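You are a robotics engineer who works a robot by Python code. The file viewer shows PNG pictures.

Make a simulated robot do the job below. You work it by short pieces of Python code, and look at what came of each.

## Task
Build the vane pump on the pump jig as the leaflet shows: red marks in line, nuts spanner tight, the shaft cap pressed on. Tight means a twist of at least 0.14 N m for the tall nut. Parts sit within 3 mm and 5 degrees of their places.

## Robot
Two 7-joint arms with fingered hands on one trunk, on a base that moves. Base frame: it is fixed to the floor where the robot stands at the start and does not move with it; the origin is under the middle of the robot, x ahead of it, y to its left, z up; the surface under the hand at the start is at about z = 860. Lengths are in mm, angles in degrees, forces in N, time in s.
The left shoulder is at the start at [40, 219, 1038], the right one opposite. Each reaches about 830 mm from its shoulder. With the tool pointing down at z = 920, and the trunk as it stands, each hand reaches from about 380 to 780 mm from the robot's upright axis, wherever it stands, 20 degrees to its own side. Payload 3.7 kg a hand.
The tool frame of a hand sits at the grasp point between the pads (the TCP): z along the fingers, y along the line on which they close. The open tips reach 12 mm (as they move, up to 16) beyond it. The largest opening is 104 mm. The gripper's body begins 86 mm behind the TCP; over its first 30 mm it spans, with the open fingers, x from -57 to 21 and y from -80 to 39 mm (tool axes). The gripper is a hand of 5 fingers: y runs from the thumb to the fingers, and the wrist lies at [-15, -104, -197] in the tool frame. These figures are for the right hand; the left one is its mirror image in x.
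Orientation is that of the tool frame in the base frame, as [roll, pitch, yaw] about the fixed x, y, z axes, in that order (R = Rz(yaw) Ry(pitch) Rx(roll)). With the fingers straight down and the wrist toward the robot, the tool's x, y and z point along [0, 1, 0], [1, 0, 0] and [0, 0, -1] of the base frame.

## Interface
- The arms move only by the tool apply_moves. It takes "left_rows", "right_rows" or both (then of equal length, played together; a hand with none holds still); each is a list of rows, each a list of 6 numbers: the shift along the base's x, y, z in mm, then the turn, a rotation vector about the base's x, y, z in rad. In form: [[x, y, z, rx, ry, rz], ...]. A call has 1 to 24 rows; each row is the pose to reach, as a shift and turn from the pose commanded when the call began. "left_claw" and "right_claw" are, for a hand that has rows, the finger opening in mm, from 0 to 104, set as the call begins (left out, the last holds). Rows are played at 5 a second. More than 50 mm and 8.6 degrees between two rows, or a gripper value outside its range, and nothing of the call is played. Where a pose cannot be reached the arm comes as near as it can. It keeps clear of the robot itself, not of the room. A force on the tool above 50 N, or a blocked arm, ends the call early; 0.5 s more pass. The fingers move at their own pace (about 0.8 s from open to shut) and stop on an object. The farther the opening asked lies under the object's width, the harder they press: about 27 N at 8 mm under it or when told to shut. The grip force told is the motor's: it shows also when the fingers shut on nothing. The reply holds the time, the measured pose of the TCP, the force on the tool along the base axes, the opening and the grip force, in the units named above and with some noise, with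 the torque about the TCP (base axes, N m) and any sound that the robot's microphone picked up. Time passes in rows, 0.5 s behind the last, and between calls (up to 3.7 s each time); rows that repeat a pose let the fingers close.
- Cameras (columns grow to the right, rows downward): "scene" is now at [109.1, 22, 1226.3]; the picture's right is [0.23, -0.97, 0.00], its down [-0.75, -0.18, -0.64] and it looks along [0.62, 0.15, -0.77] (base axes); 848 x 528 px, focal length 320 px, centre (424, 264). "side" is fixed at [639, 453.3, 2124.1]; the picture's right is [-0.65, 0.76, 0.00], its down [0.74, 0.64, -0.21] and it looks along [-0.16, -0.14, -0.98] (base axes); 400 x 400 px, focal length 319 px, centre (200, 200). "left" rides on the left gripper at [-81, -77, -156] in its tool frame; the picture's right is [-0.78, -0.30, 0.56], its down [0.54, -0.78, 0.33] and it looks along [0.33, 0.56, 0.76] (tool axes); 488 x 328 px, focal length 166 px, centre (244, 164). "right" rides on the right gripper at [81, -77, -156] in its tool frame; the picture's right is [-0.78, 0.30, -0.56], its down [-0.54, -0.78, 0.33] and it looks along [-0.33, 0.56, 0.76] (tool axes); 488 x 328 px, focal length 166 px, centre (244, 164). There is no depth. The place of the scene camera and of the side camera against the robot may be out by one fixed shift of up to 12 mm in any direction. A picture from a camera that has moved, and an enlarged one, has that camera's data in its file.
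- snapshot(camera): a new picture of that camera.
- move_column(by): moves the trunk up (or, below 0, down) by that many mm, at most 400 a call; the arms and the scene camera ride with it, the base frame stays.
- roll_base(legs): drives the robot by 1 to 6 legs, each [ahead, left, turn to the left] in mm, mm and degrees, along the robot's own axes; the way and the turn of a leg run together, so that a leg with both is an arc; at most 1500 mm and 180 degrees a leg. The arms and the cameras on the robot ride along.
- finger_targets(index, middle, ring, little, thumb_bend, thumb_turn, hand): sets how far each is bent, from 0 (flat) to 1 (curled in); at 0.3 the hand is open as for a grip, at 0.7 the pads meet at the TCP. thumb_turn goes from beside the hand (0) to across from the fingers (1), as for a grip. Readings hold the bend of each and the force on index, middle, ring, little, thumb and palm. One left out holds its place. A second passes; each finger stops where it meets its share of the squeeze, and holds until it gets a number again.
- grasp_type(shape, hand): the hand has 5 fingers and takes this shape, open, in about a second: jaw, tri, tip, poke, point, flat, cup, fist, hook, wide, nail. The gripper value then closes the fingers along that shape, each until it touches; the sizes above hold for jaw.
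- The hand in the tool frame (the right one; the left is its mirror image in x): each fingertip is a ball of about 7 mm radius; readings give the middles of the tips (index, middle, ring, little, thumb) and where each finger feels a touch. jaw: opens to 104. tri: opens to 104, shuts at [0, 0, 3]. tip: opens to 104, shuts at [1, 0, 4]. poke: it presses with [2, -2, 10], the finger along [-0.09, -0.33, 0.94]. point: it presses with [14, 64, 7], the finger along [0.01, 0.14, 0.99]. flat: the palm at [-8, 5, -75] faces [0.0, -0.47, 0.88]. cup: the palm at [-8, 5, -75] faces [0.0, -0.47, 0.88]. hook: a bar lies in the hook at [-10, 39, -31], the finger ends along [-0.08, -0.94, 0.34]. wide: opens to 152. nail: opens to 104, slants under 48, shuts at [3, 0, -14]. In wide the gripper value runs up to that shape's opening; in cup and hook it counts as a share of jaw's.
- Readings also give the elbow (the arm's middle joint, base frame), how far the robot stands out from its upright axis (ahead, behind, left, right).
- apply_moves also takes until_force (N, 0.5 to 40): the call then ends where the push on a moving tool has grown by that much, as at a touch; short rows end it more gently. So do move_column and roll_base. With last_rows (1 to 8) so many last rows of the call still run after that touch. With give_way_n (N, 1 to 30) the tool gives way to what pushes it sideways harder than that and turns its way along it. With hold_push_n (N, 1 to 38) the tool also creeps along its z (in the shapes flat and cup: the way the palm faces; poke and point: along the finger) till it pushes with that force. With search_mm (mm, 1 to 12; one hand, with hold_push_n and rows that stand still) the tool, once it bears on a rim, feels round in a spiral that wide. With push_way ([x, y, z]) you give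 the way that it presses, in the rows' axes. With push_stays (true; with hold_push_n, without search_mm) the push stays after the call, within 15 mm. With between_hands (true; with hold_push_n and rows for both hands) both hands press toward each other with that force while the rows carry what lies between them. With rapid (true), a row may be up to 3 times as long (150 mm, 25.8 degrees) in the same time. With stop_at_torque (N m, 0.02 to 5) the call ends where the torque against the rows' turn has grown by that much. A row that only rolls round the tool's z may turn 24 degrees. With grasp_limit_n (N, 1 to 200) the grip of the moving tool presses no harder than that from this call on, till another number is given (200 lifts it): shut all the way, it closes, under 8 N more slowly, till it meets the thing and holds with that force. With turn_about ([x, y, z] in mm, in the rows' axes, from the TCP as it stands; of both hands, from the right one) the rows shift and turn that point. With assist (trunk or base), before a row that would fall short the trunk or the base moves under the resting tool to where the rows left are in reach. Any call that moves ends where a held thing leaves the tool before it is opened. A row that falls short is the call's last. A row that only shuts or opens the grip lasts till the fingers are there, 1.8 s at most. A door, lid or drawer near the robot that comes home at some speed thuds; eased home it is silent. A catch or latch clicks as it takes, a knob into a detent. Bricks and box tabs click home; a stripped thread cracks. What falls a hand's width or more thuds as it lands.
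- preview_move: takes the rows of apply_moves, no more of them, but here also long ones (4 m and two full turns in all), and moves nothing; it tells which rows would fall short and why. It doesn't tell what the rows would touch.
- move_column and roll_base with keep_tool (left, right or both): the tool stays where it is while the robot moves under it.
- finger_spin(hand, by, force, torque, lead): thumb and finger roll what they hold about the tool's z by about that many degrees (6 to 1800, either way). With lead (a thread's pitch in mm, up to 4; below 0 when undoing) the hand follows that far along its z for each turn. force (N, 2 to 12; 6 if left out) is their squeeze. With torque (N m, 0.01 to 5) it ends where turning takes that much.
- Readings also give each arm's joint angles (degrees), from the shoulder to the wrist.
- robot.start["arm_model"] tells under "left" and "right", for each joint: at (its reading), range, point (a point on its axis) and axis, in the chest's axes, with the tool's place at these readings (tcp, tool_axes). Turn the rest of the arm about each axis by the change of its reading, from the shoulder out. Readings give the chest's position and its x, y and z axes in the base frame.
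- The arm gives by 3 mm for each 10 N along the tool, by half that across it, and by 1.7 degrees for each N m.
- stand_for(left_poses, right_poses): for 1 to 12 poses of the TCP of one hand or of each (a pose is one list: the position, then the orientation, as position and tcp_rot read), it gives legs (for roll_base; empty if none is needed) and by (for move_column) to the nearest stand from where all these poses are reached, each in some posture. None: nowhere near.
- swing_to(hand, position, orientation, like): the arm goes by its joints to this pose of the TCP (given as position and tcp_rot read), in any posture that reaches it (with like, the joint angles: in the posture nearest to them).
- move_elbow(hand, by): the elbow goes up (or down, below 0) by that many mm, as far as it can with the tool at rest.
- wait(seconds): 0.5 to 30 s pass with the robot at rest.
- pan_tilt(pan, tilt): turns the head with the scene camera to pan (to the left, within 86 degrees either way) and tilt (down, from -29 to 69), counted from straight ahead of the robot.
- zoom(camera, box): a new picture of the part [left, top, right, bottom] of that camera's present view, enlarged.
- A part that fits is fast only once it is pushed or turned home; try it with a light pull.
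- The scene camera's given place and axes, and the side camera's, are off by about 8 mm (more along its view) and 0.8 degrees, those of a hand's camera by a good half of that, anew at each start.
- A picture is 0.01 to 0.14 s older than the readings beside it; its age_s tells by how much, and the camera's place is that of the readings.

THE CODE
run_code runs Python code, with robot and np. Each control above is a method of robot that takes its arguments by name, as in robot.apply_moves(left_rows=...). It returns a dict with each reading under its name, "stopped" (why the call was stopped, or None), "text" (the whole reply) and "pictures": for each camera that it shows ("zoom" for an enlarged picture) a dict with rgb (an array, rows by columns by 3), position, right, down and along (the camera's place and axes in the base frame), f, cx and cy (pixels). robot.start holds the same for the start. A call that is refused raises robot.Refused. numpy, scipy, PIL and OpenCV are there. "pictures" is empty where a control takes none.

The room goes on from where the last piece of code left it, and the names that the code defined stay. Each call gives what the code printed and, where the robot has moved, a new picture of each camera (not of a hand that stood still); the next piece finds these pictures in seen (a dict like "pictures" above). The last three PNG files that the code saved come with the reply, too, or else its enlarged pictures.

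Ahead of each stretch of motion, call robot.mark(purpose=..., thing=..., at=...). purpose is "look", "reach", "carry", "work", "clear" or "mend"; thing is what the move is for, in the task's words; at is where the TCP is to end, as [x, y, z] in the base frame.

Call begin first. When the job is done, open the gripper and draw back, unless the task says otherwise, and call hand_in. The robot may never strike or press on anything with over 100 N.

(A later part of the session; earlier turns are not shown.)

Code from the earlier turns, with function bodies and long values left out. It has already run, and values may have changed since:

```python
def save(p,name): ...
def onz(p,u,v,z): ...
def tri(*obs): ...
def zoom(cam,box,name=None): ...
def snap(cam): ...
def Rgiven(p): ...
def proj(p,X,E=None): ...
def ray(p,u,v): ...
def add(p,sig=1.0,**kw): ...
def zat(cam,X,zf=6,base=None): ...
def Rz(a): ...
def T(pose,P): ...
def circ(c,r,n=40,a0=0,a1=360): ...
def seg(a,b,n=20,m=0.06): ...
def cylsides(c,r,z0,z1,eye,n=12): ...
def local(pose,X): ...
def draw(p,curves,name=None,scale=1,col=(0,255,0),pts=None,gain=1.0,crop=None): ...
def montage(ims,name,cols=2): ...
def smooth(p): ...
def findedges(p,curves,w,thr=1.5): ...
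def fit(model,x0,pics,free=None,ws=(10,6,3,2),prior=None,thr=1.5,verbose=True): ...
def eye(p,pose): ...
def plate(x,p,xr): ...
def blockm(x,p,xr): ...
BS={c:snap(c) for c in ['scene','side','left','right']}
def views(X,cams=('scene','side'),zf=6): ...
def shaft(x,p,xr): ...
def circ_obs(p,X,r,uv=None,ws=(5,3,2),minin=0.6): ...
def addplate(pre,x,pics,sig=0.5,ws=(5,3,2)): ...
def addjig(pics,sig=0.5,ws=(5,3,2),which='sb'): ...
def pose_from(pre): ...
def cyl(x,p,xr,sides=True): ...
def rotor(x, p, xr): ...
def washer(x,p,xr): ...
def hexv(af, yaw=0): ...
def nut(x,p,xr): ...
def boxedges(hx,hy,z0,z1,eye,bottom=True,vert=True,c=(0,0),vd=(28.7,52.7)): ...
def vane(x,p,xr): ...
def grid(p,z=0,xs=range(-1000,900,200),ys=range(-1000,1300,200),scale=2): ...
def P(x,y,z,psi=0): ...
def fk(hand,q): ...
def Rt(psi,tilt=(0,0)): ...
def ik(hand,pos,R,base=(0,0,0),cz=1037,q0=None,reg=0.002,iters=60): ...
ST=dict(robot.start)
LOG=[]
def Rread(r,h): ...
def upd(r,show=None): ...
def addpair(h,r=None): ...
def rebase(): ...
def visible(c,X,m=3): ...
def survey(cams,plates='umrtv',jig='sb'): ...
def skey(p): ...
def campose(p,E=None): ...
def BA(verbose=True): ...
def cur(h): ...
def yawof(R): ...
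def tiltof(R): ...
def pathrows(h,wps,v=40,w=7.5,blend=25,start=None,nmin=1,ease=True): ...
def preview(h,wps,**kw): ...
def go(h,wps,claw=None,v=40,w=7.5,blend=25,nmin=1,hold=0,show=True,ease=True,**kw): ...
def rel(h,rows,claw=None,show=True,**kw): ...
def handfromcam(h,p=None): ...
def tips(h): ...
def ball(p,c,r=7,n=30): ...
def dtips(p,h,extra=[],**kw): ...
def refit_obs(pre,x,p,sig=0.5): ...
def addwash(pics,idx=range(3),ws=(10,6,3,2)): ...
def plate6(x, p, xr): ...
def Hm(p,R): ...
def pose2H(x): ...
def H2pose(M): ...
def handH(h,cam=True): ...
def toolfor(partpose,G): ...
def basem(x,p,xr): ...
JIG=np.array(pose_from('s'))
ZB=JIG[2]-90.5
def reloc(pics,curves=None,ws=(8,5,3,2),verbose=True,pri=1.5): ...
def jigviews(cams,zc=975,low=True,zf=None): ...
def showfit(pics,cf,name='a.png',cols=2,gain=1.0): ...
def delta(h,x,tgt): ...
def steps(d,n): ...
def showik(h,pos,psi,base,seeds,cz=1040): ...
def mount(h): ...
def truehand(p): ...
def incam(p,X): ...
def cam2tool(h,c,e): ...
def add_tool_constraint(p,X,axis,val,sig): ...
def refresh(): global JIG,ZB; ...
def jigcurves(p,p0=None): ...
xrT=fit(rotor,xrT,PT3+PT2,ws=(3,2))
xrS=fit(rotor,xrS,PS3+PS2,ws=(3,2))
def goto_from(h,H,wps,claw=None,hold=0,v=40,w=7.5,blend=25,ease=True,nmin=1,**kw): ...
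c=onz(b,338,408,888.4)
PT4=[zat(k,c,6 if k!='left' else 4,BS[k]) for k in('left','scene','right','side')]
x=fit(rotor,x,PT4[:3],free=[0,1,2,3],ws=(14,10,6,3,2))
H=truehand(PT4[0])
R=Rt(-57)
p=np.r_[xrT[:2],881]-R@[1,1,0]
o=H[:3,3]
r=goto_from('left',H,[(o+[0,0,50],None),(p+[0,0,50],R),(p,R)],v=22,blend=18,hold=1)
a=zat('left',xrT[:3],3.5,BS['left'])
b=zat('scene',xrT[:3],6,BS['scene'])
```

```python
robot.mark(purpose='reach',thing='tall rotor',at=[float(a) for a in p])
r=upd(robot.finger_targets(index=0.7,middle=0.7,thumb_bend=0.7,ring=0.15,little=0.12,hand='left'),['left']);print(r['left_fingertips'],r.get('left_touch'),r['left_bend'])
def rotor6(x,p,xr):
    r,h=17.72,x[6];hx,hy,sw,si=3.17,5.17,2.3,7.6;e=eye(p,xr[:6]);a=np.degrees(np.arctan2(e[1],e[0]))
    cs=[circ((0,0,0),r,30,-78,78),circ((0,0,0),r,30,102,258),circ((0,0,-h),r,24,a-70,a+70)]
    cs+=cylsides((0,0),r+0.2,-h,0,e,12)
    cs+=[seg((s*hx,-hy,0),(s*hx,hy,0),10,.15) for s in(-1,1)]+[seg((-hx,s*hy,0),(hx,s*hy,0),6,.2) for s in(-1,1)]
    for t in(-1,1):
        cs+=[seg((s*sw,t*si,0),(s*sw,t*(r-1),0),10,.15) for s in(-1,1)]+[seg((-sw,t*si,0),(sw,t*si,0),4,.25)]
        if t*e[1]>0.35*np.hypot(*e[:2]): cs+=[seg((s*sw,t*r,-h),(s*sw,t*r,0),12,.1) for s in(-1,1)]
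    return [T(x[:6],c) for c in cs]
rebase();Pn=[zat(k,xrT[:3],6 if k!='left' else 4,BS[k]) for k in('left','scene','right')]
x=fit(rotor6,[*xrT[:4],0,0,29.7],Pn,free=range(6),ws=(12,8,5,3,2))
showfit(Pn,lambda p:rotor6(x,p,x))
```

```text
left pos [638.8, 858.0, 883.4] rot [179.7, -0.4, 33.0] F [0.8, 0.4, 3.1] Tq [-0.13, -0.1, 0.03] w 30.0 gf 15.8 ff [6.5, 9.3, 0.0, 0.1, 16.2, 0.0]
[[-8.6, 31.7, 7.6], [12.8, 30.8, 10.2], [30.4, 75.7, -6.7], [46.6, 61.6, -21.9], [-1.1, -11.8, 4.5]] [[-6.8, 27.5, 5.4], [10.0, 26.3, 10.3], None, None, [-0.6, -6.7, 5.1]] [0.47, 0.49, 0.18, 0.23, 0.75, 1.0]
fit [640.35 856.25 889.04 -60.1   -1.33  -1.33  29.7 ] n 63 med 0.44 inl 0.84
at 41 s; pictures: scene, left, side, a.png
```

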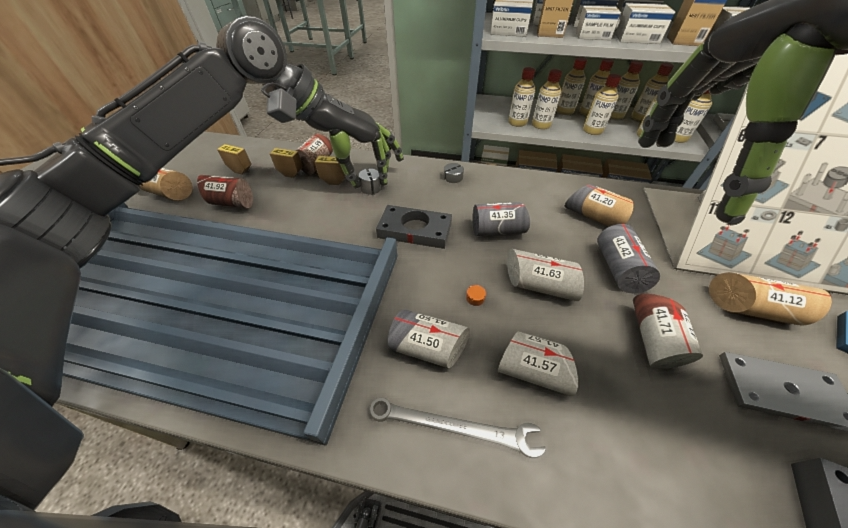

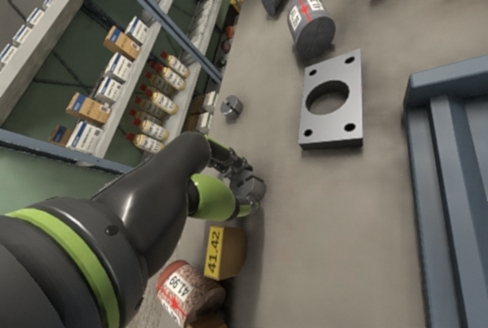

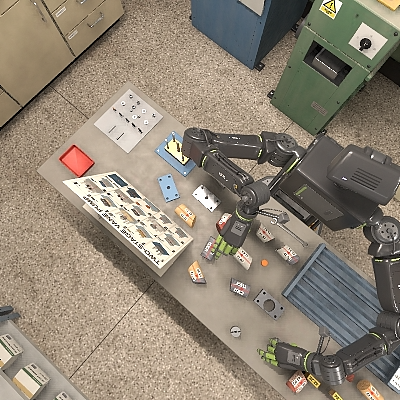

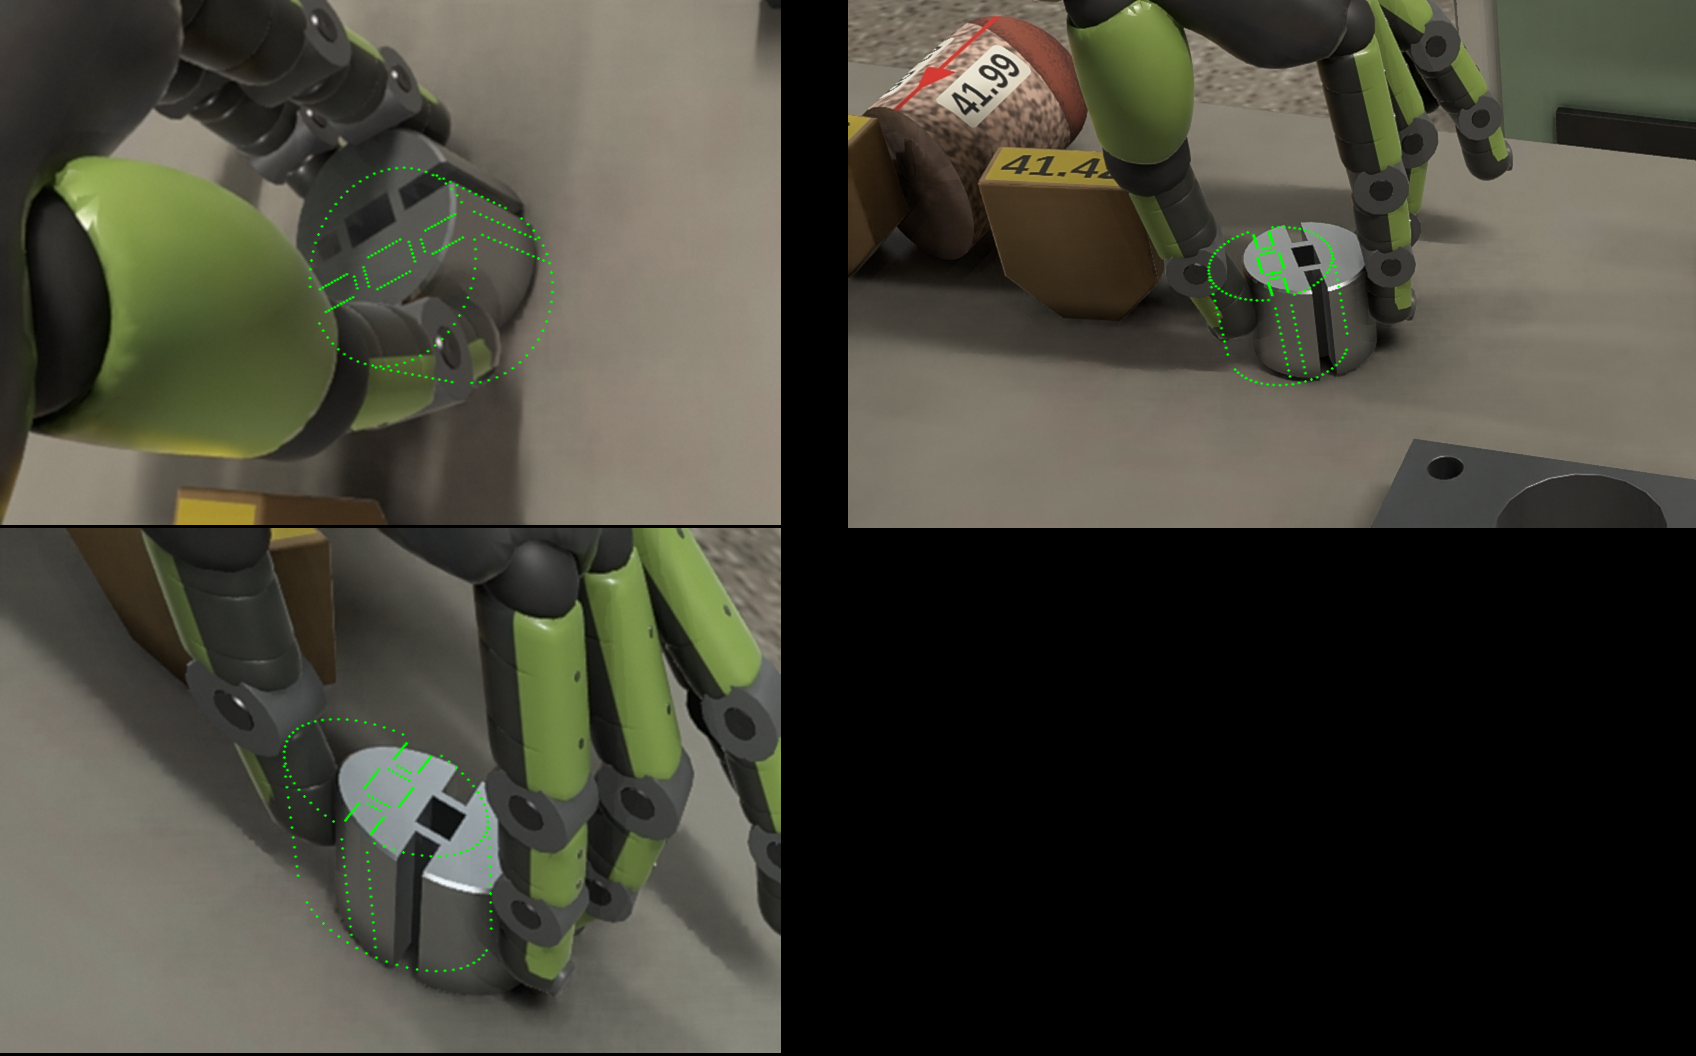

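```python
c=tri((Pn[0],371/1.6,215/1.6),(Pn[1],455,256),(Pn[2],441/1.6,(822-528)/1.6));print(c)
x=fit(rotor6,[*c[0],-59.4,0,0,29.7],Pn,free=range(6),ws=(6,4,3,2))
GR=np.linalg.inv(truehand(Pn[0]))@pose2H(x[:6]);print(GR[:3,3])
bx,by=ST['chest position'][:2]
p,R=toolfor([JIG[0]+(bx+130),JIG[1]+by,1045,0,0,0],GR);print(p,yawof(R),tiltof(R))
R=Rt(yawof(R));o=cur('left')[0]
wps=[(o+[0,0,60],None),(p,R)]
preview('left',wps,v=30,w=7)
robot.mark(purpose='carry',thing='tall rotor',at=[float(JIG[0]-11),float(JIG[1]),920])
r=go('left',wps,v=30,w=7);print(r['left_fingertips'],r.get('left_touch'),r['left_joint angles']);addpair('left')
```

```text
(array([645.43, 847.75, 889.01]), [0.8, 0.5, 0.9])
fit [645.08 847.56 889.2  -58.34   1.6    1.27  29.7 ] n 276 med 0.35 inl 0.82
[-1.7  11.69 -5.93]
[ 535.38  723.88 1038.63] 1.4250203672572328 [ 0.61 -2.25]
12 rows
every row is in reach
left fingertips at the last pose, as now bent (base frame): [[569.0, 715.0, 1028.0], [566.0, 737.0, 1026.0], [612.0, 755.0, 1043.0], [598.0, 771.0, 1058.0], [525.0, 722.0, 1032.0]]
left pos [536.3, 723.8, 1036.9] rot [-179.8, 0.1, 91.3] F [-0.1, 0.5, -2.6] Tq [-0.01, 0.01, -0.02] w 30.0 gf 14.3 ff [5.6, 9.0, 0.0, 0.1, 14.1, 0.1]
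left joints allow a turn about the tool's z of: [150.0, -120.0]
[[-8.4, 31.1, 7.4], [13.7, 29.1, 9.7], [30.2, 76.9, -7.8], [47.5, 62.7, -23.0], [2.9, -12.3, 4.9]] [[-5.8, 27.4, 3.7], [11.4, 26.4, 10.1], None, None, [2.8, -8.3, 4.7]] [108.1, 33.1, -71.6, 109.7, 77.4, -103.0, 73.6]
at 44 s; pictures: scene, left, side
```

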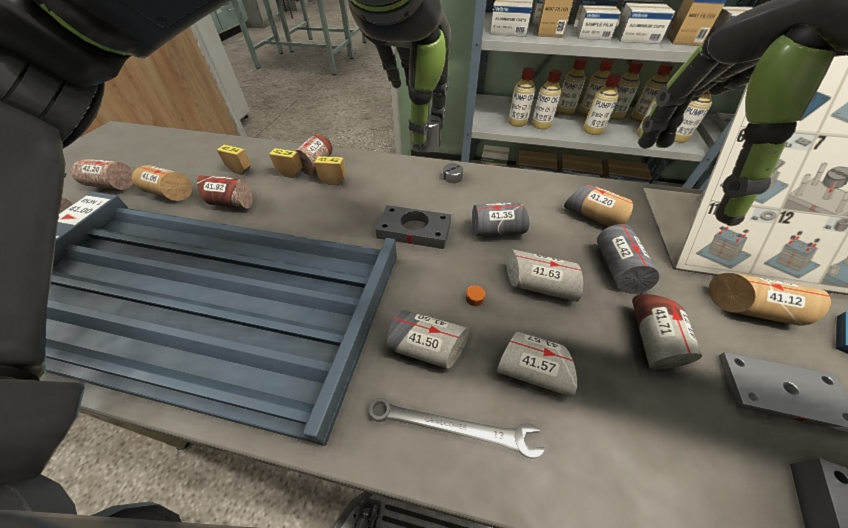

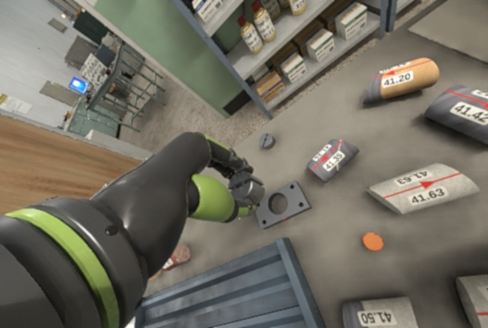

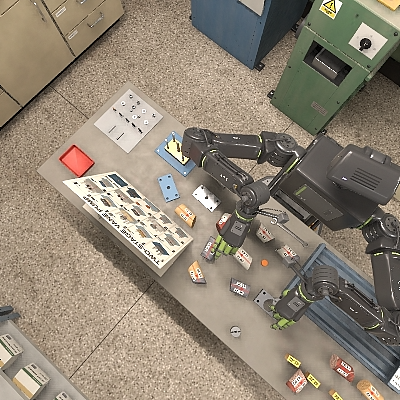

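```python
bx,by=ST['chest position'][:2]
r=upd(robot.roll_base(legs=[[float(-130-bx),float(-by),0]]),['left','right']);print(r['robot x, y, heading'],r['chest position'],r['left_fingertips']);addpair('left');addpair('right')
rebase()
x0=H2pose(handH('left')@GR);print(x0)
Pn=[zat(k,x0[:3]-[0,0,25],zf,BS[k]) for k,zf in(('left',3.5),('scene',6),('right',5),('side',6))]
far=[zat(k,[JIG[0],JIG[1],915],zf,BS[k]) for k,zf in(('left',3.5),('scene',4),('right',3))]
reloc(Pn[:3]+far)
x=fit(rotor6,[*x0,29.7],Pn[:3],free=range(6),ws=(16,12,8,5,3,2))
showfit(Pn,lambda p:rotor6(x,p,x)+jigcurves(p))
```

```text
left pos [325.7, 116.8, 1034.4] rot [-179.7, 0.1, 91.8] F [0.3, 0.6, -1.9] Tq [0.01, 0.04, 0.0] w 30.0 gf 14.7 ff [5.6, 8.9, 0.1, 0.0, 14.1, 0.0]
right pos [268.9, -118.4, 1058.9] rot [-179.9, -0.1, 105.4] F [0.1, 0.6, 0.1] Tq [0.0, 0.0, -0.01] w 90.1 gf 0.1 ff [0.0, 0.0, 0.1, 0.0, 0.0, 0.0]
[-127.6, 17.4, 0.9] [-126.6, 16.1, 1032.8] [[-8.4, 31.1, 7.4], [13.7, 29.1, 9.7], [30.2, 76.9, -7.8], [47.5, 62.7, -23.0], [2.9, -12.3, 4.9]]
[ 336.82  115.09 1041.39    0.38   -0.8     2.63]
reloc left [-0.13  0.24  0.54 -0.   -0.01 -0.08] n 366 med 0.18 inl 0.98
reloc scene [ 0.22  0.04  0.13 -0.    0.01  0.  ] n 357 med 0.14 inl 0.97
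reloc right [ 0.51 -0.59  0.53 -0.    0.    0.12] n 326 med 0.12 inl 0.98
fit [ 336.74  119.64 1040.05   -6.56   -1.73    4.66   29.7 ] n 352 med 0.32 inl 0.95
at 47 s; pictures: scene, right, left, side, a.png
```

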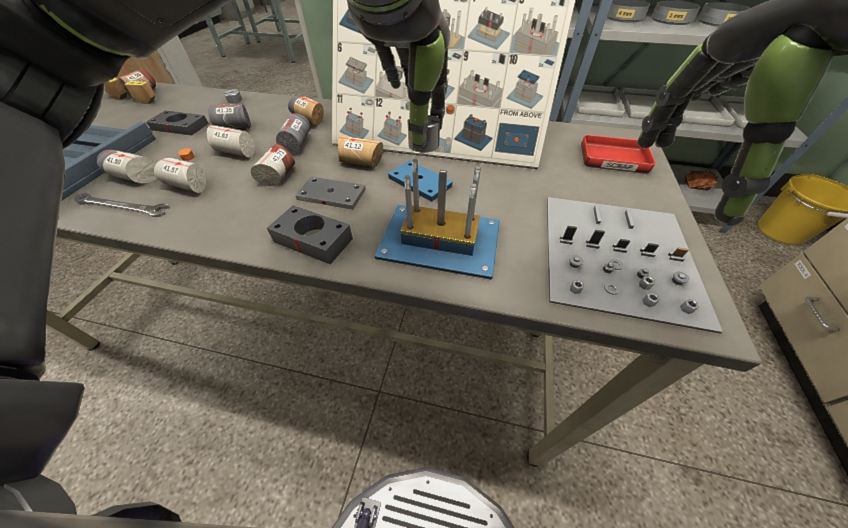

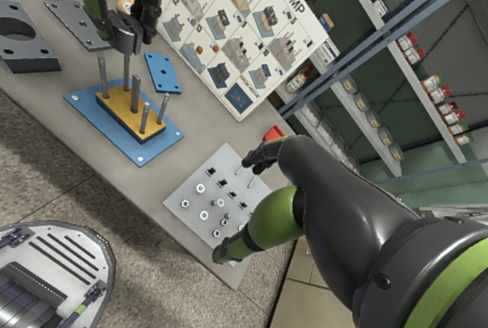

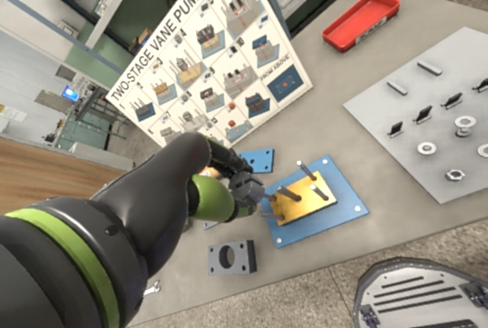

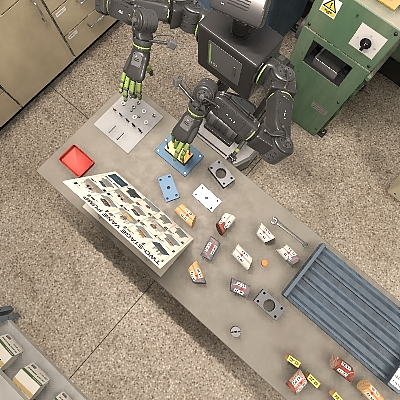

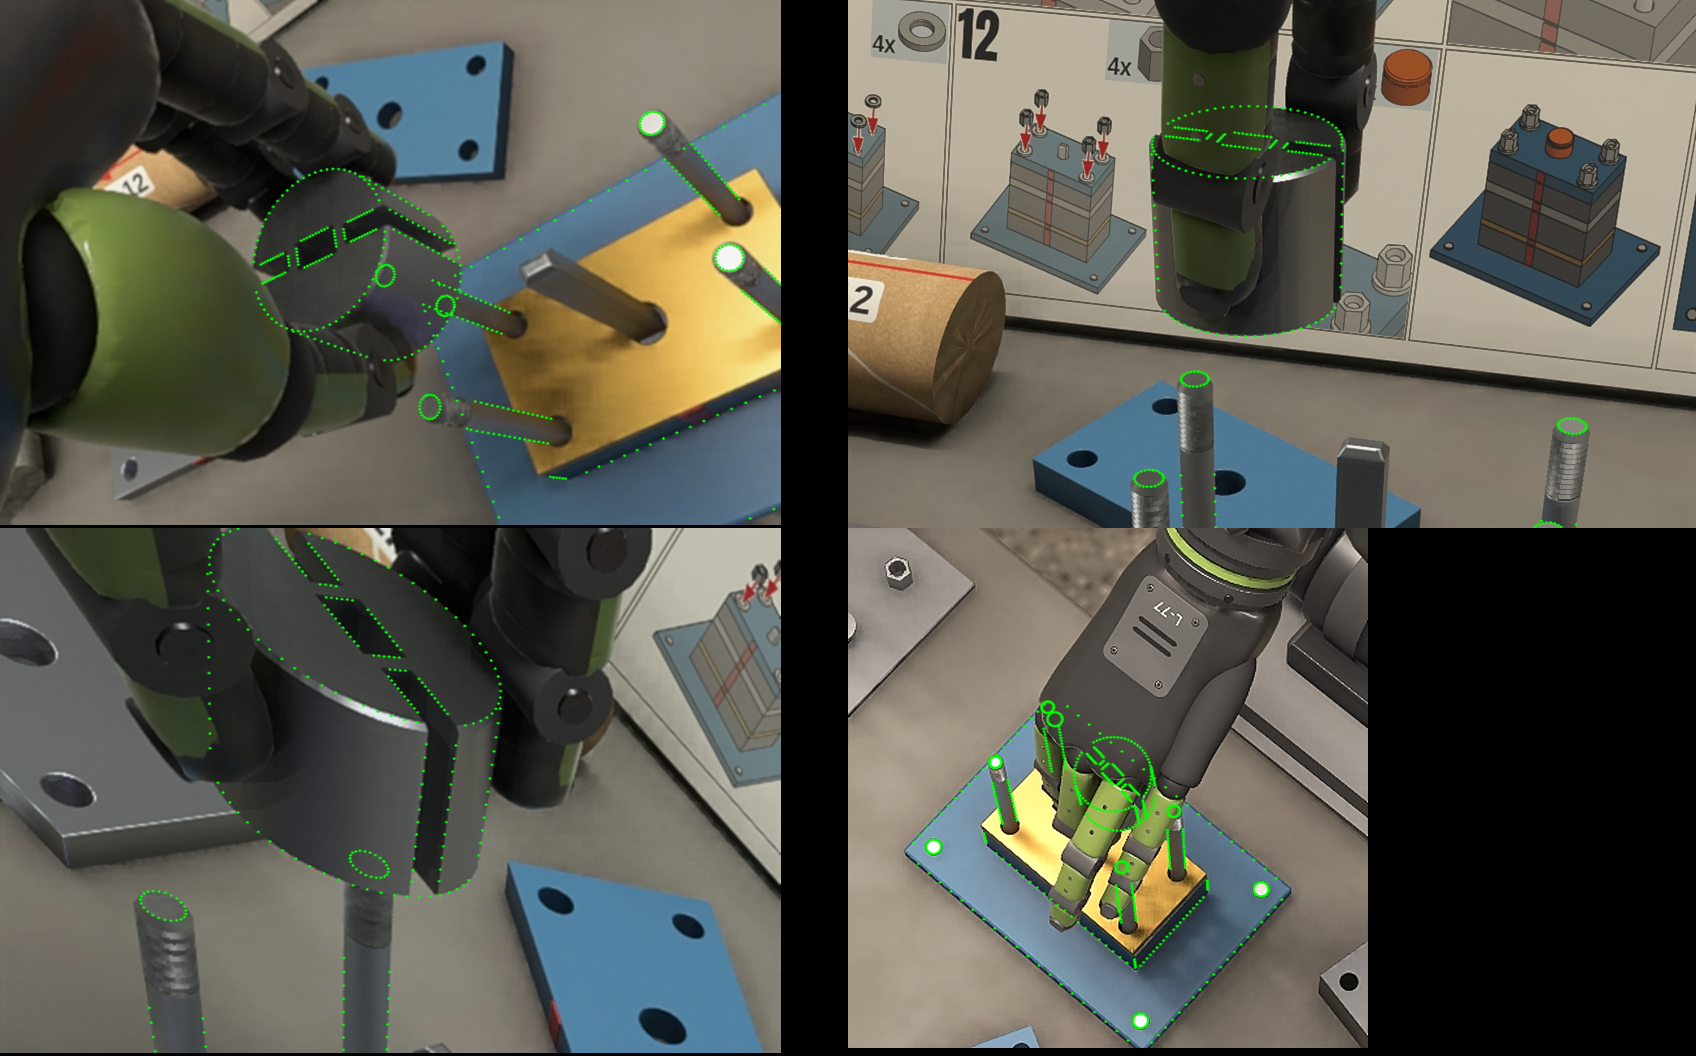

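```python
Psh=[zat(k,[JIG[0],JIG[1],958],6,BS[k]) for k in('left','scene','right')]
xs=fit(shaft,[JIG[0],JIG[1],ZB,0.5,3,5,92.3,1.26,1.5],Psh,free=[0,1,3,4,5,6,7],ws=(4,3,2));print(JIG)
xs2=fit(shaft,[JIG[0],JIG[1],ZB,0.0,3,5,92.3,1.26,1.5],Psh,free=[0,1,3,6],ws=(4,3,2))
SHT=ZB+92.3
tg=[JIG[0],JIG[1],SHT+29.7+3.5,xs2[3],0,0]
d=delta('left',x[:6],tg);print(d)
rows=[d*[.3,.3,.15,.3,.3,.3],d*[.7,.7,.45,.7,.7,.7],d*[.95,.95,.8,.95,.95,.95],d,d]
r=rel('left',rows);addpair('left')
def look_rotor(x0,h,hand='left',cams=(('left',4),('scene',6),('right',5))):
    rebase()
    Pn=[zat(k,np.array(x0[:3])-[0,0,22],zf,BS[k]) for k,zf in cams]
    far=[zat(k,[JIG[0],JIG[1],915],zf,BS[k]) for k,zf in(('left',3),('scene',4),('right',3))]
    reloc(Pn+far)
    x=fit(rotor6,[*x0[:6],h],Pn,free=range(6),ws=(10,6,4,3,2))
    showfit(Pn,lambda p:rotor6(x,p,x)+jigcurves(p)+shaft(xs2,p,xs2))
    b=T(x[:6],[[0,0,-h]])[0];print('bottom centre offset',b[:2]-JIG[:2],'over shaft top',b[2]-SHT,'yaw',x[3],'tilt',x[4:6])
    return x,Pn
x,Pn=look_rotor(tg,29.7)
```

```text
fit [333.58  94.44 888.57   0.42   2.99   4.95  92.26   1.2    1.5 ] n 304 med 0.15 inl 0.99
[333.57  94.41 979.07   0.15]
fit [333.6   94.45 888.57   0.13   3.     5.    92.24   1.26   1.5 ] n 289 med 0.2 inl 0.99
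[ -2.29 -26.25 -26.94   0.03  -0.08   0.12]
left pos [322.8, 88.2, 1010.5] rot [175.5, -1.3, 98.4] F [0.0, 0.7, -2.1] Tq [-0.03, 0.01, 0.01] w 30.0 gf 14.3 ff [5.7, 8.9, 0.0, 0.0, 14.2, 0.0]
left joints allow a turn about the tool's z of: [210.0, -120.0]
reloc left [ 0.83  0.28 -0.03 -0.06  0.03 -0.03] n 397 med 0.14 inl 0.97
reloc scene [-0.05 -0.01  0.22 -0.   -0.    0.  ] n 418 med 0.13 inl 0.97
reloc right [ 0.05  0.05  0.35 -0.05  0.04 -0.02] n 374 med 0.13 inl 0.97
fit [ 331.48   92.22 1015.07   -0.3    -0.41   -0.53   29.7 ] n 319 med 0.2 inl 0.95
bottom centre offset [-1.82 -2.41] over shaft top 4.498317865050694 yaw -0.3040703016950532 tilt [-0.41 -0.53]
at 49 s; pictures: scene, left, side, a.png
```

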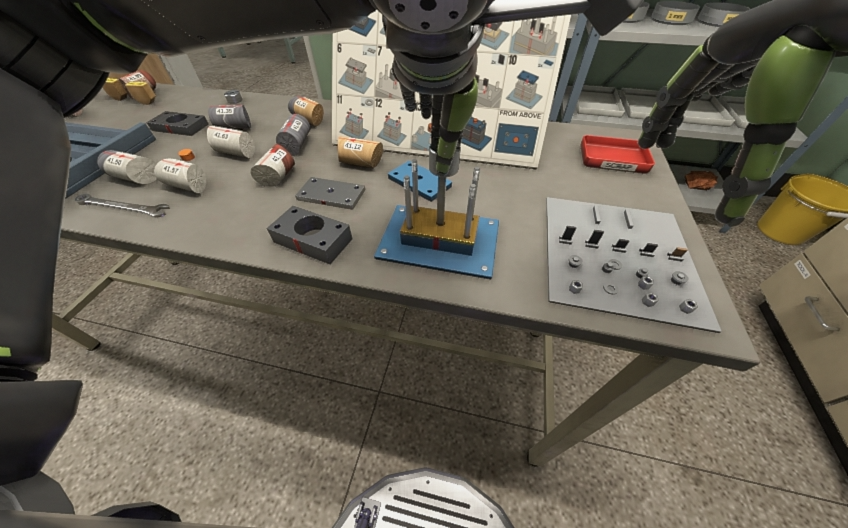

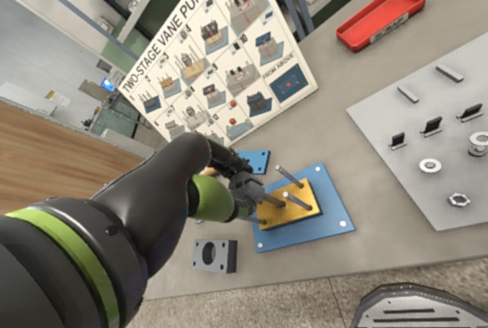

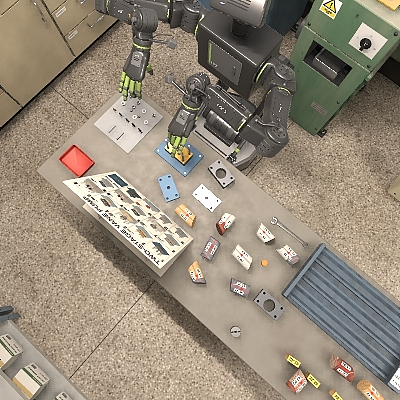

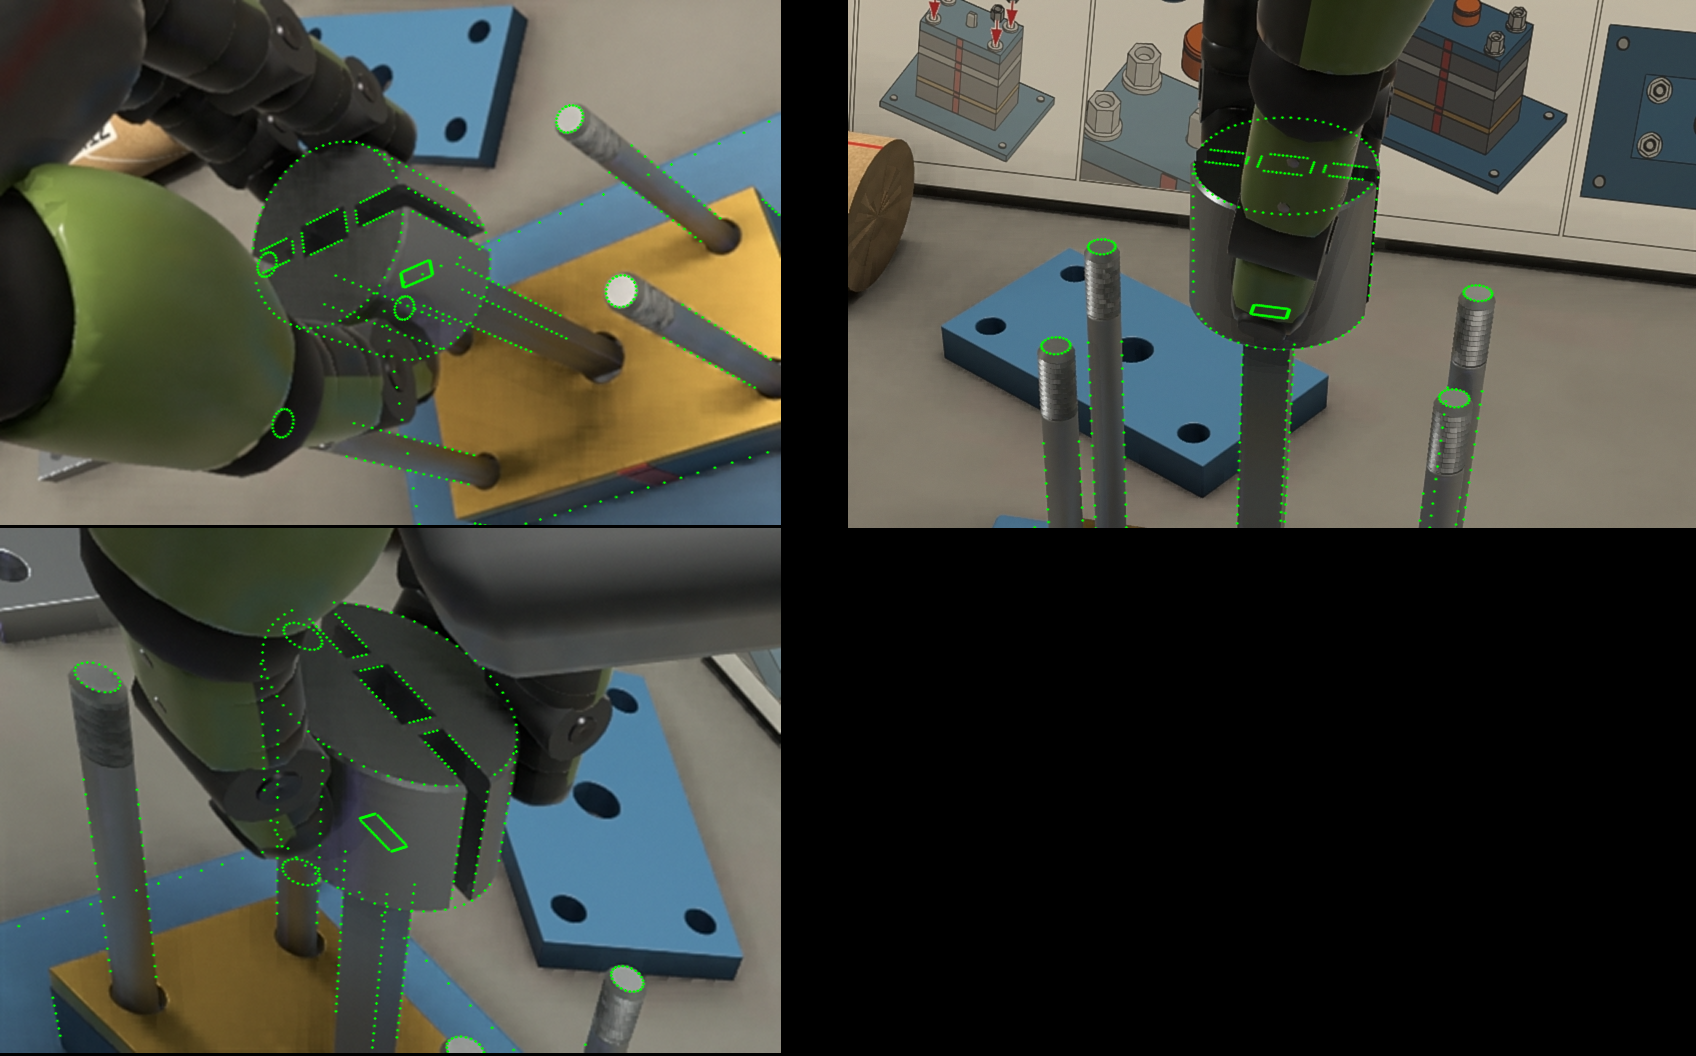

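```python
tg=[JIG[0],JIG[1],SHT+29.7+2,0.15,0,0]
d=delta('left',x[:6],tg);print(d)
r=rel('left',[d*.6,d,d]);addpair('left');print(r['chest position'])
x,Pn=look_rotor(tg,29.7)
```

```text
[ 2.08  2.15 -2.44  0.01  0.01  0.01]
left pos [325.2, 90.2, 1006.8] rot [175.7, -1.9, 98.8] F [0.2, -0.3, -1.9] Tq [0.01, -0.01, 0.02] w 30.0 gf 14.6 ff [5.7, 8.8, 0.1, 0.0, 14.3, 0.0]
left joints allow a turn about the tool's z of: [200.0, -120.0]
[-126.3, 16.5, 1033.5]
reloc left [ 0.04  1.84 -0.08  0.02  0.   -0.07] n 396 med 0.13 inl 0.98
reloc scene [ 0.04 -0.04  0.19 -0.01 -0.   -0.01] n 427 med 0.15 inl 0.97
reloc right [ 0.07 -0.05  0.33 -0.08  0.05 -0.01] n 393 med 0.13 inl 0.97
fit [ 334.26   94.75 1012.26    0.09    0.03   -0.18   29.7 ] n 330 med 0.25 inl 0.93
bottom centre offset [0.79 0.35] over shaft top 1.682300679522882 yaw 0.08777079011227316 tilt [ 0.03 -0.18]
at 49 s; pictures: scene, side, a.png
```

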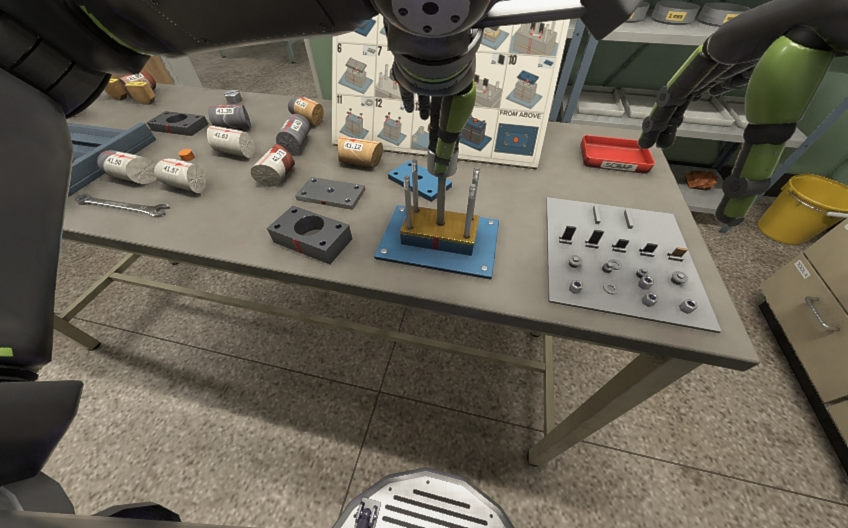

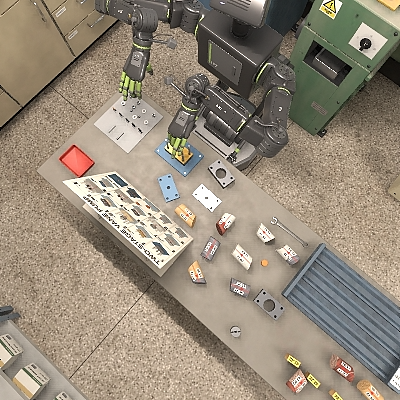

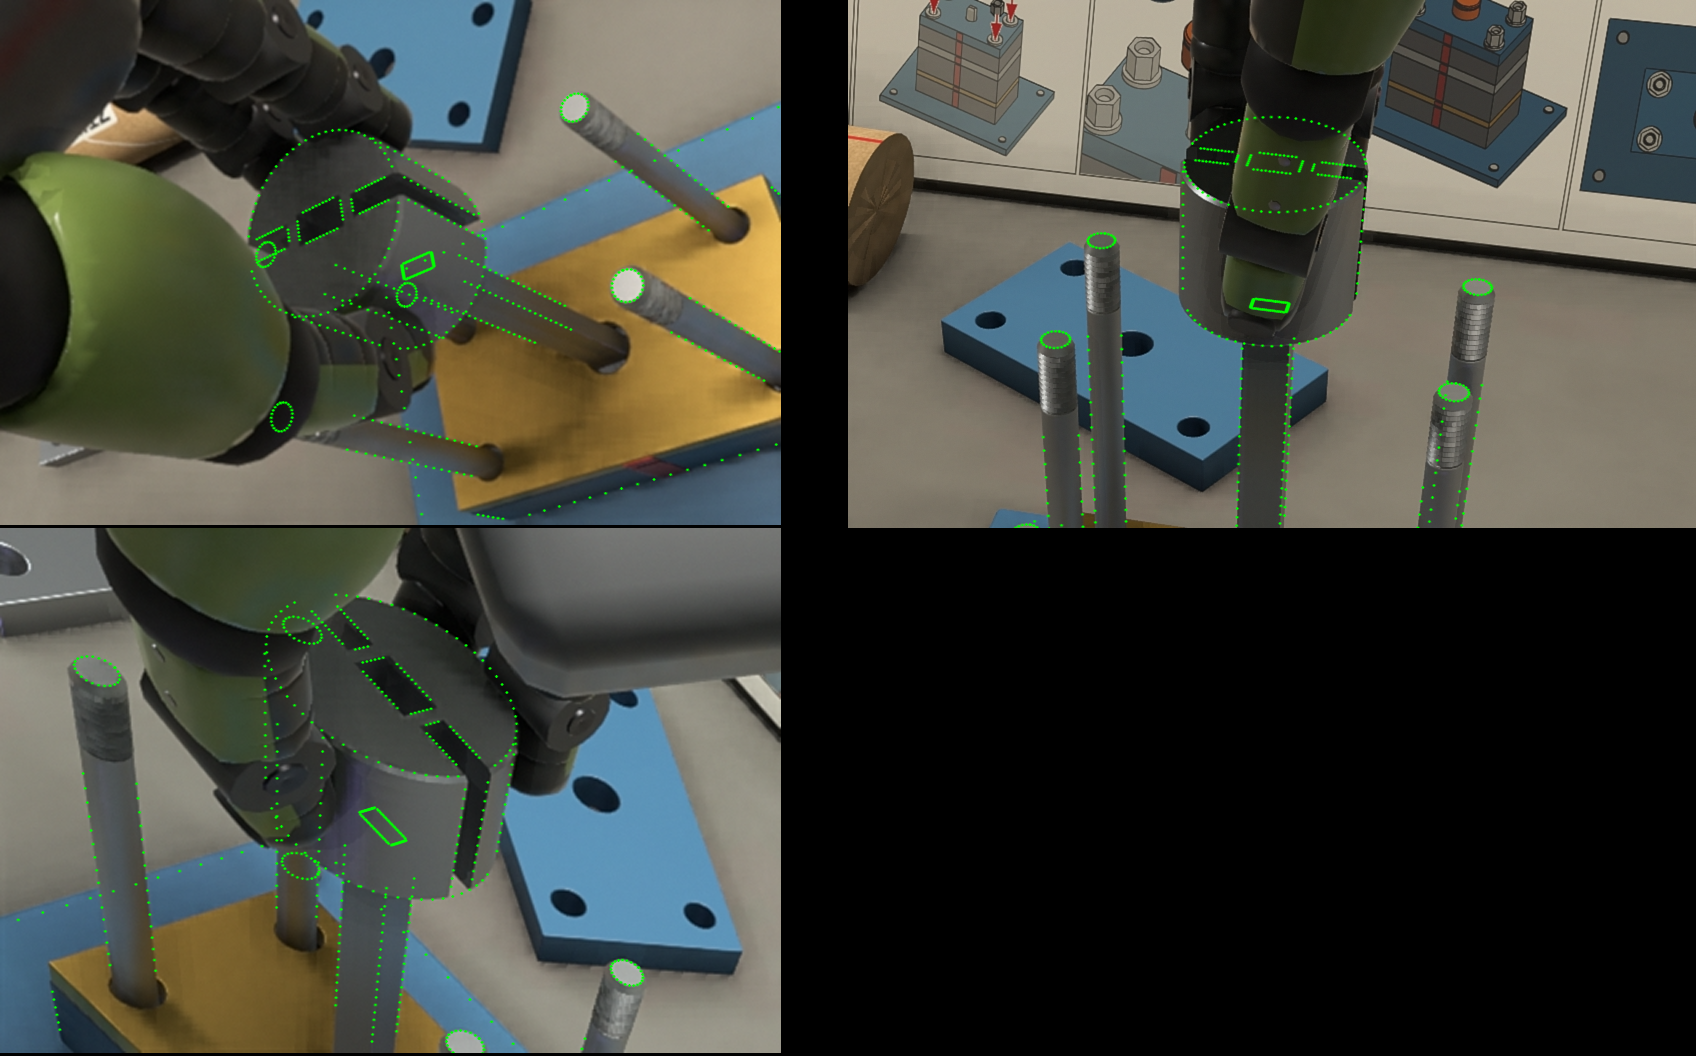

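```python
d=np.array([-0.7,-0.3,0,0,0,0])
rows=[d+[0,0,-z,0,0,0] for z in [0.5,2,3.5,5,7,10,14,18,23,28,33,38]]
r=rel('left',rows,until_force=4.5)
x,Pn=look_rotor([JIG[0],JIG[1],x[2]-(1006.8-r['left_position'][2]),0.1,0,0],29.7)
```

```text
left pos [323.6, 91.5, 968.0] rot [176.2, -1.9, 98.9] F [1.4, -0.7, -1.4] Tq [0.01, -0.01, 0.0] w 30.0 gf 15.3 ff [6.8, 8.8, 0.0, 0.0, 13.9, 0.1]
left joints allow a turn about the tool's z of: [230.0, -120.0]
reloc left [-0.37  0.64  0.5   0.08  0.06 -0.04] n 360 med 0.13 inl 0.98
reloc scene [ 0.01 -0.07  0.23 -0.01 -0.    0.01] n 489 med 0.18 inl 0.98
reloc right [-0.    0.02  0.21 -0.06  0.06 -0.01] n 310 med 0.12 inl 0.98
fit [333.57  94.47 974.11   0.04  -0.41   0.37  29.7 ] n 217 med 0.32 inl 0.93
bottom centre offset [-0.19 -0.15] over shaft top -36.46163505185234 yaw 0.03710060583642767 tilt [-0.41  0.37]
at 53 s; pictures: scene, left, side, a.png
```

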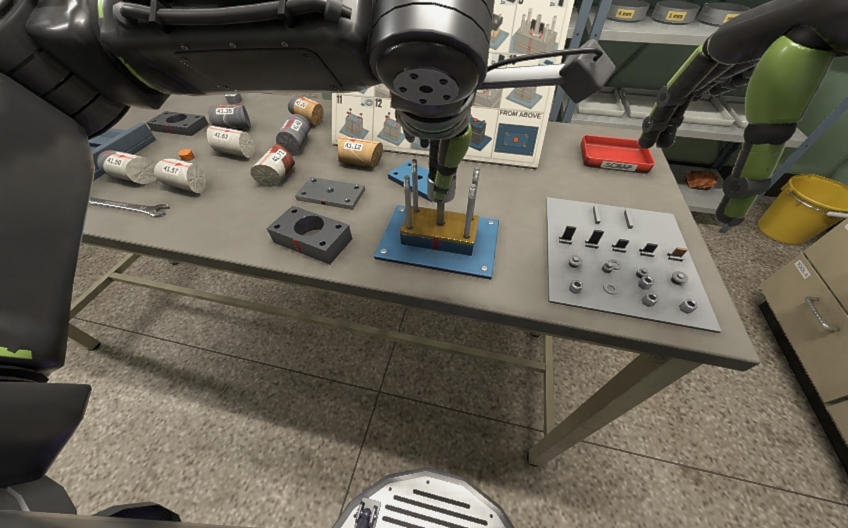

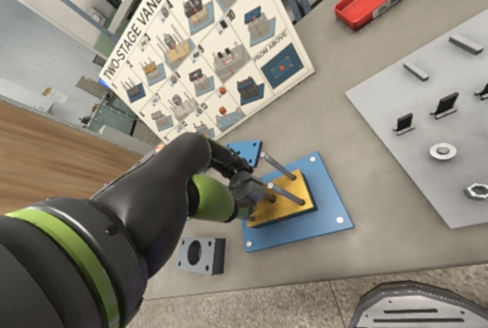

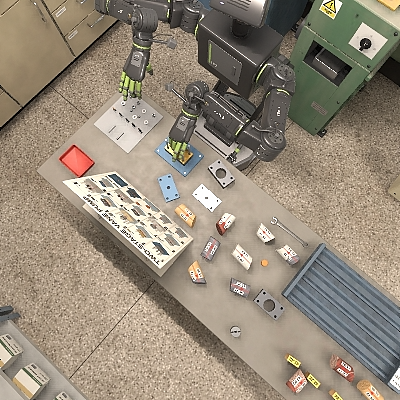

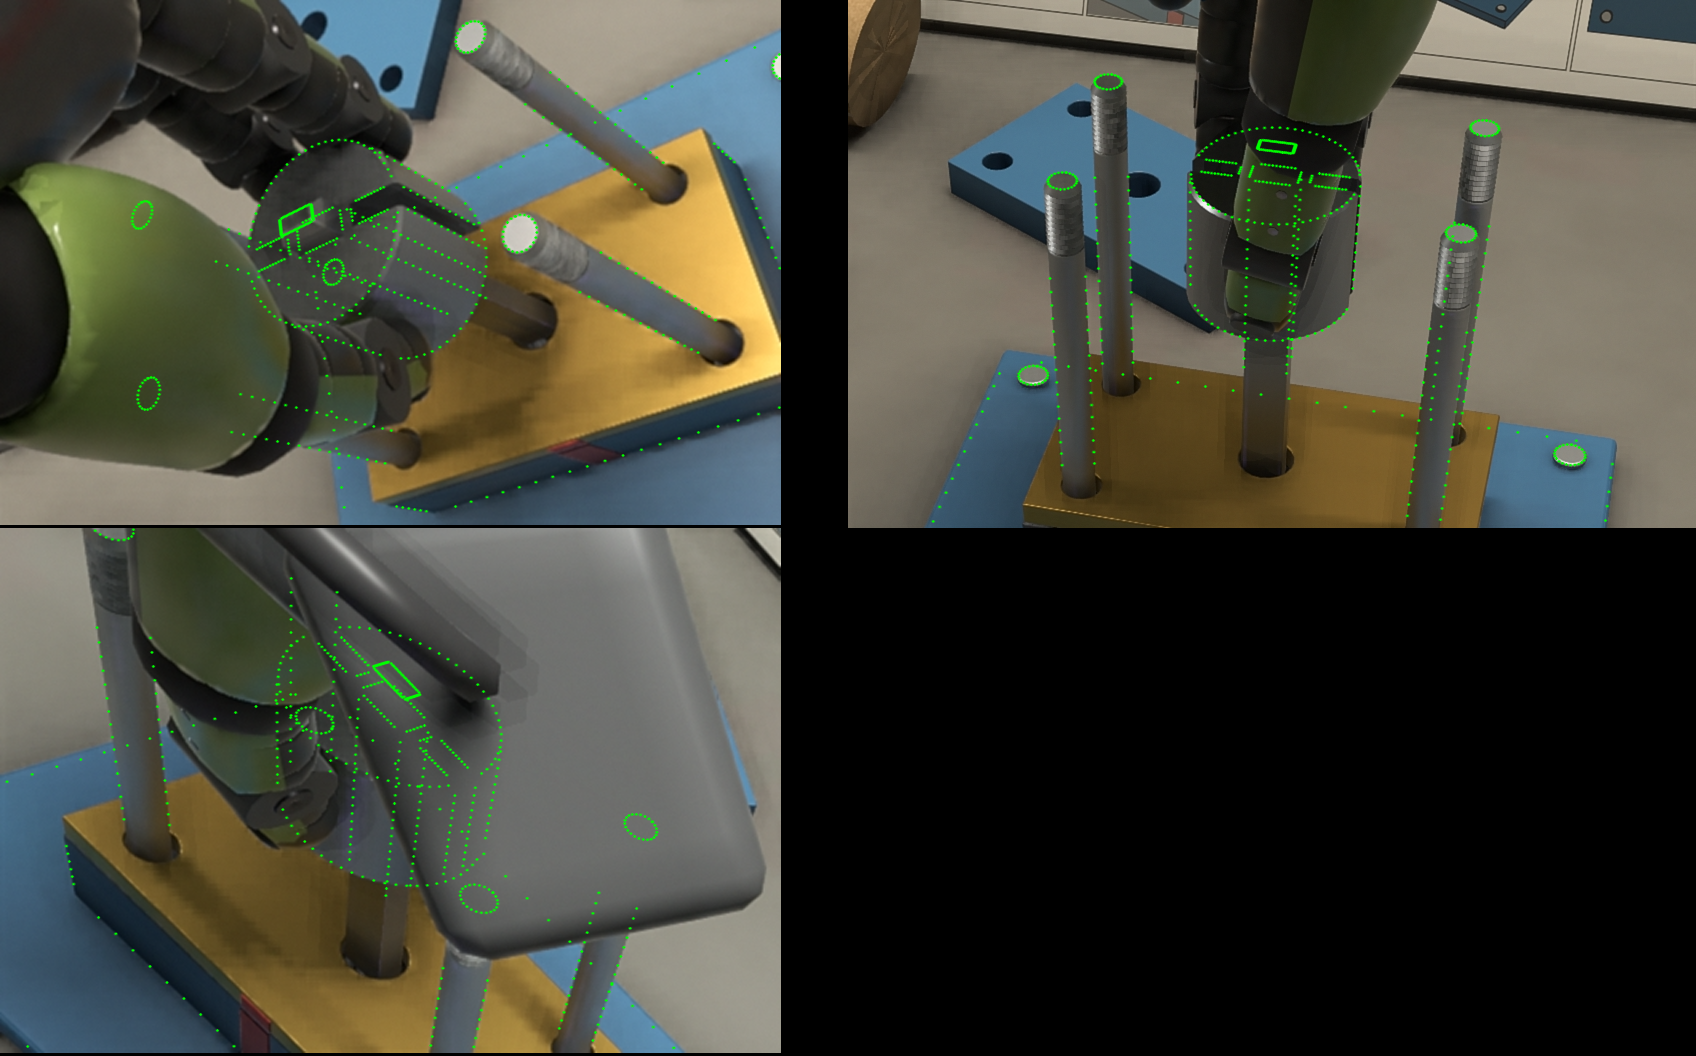

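```python
rows=[[0.15,0,-z] for z in [5,10,15,20,25,30,35,39,42,45,47,49,50.5]]
r=rel('left',rows,until_force=4.5);print(r.get('left_touch'))
rebase();a=zat('scene',[JIG[0],JIG[1],930],4,BS['scene']);b=zat('left',[JIG[0],JIG[1],920],3,BS['left'])
xe=[JIG[0],JIG[1],ZB+6+29.7,0.1,0,0,29.7]
showfit([a,b],lambda p:rotor6(xe,p,xe))
```

```text
left pos [327.4, 91.6, 925.9] rot [176.0, -1.9, 98.9] F [4.2, -0.9, -4.1] Tq [-0.01, 0.02, -0.04] w 30.8 gf 9.3 ff [5.6, 6.0, 0.0, 0.0, 5.9, 0.1]
STOPPED: stopped in row 11 (left hand): the force on the tool changed by as much as was asked; the commanded pose now lies on the row's line, as far along as the tool got
left joints allow a turn about the tool's z of: [240.0, -120.0] | stopped in row 11 (left hand): the force on the tool changed by as much as was asked; the commanded pose now lies on the row's line, as far along as the tool got
[[-6.7, 24.3, 6.1], [11.1, 23.3, 9.3], None, None, [1.9, -10.4, 5.0]]
at 55 s; pictures: scene, left, side, a.png
```

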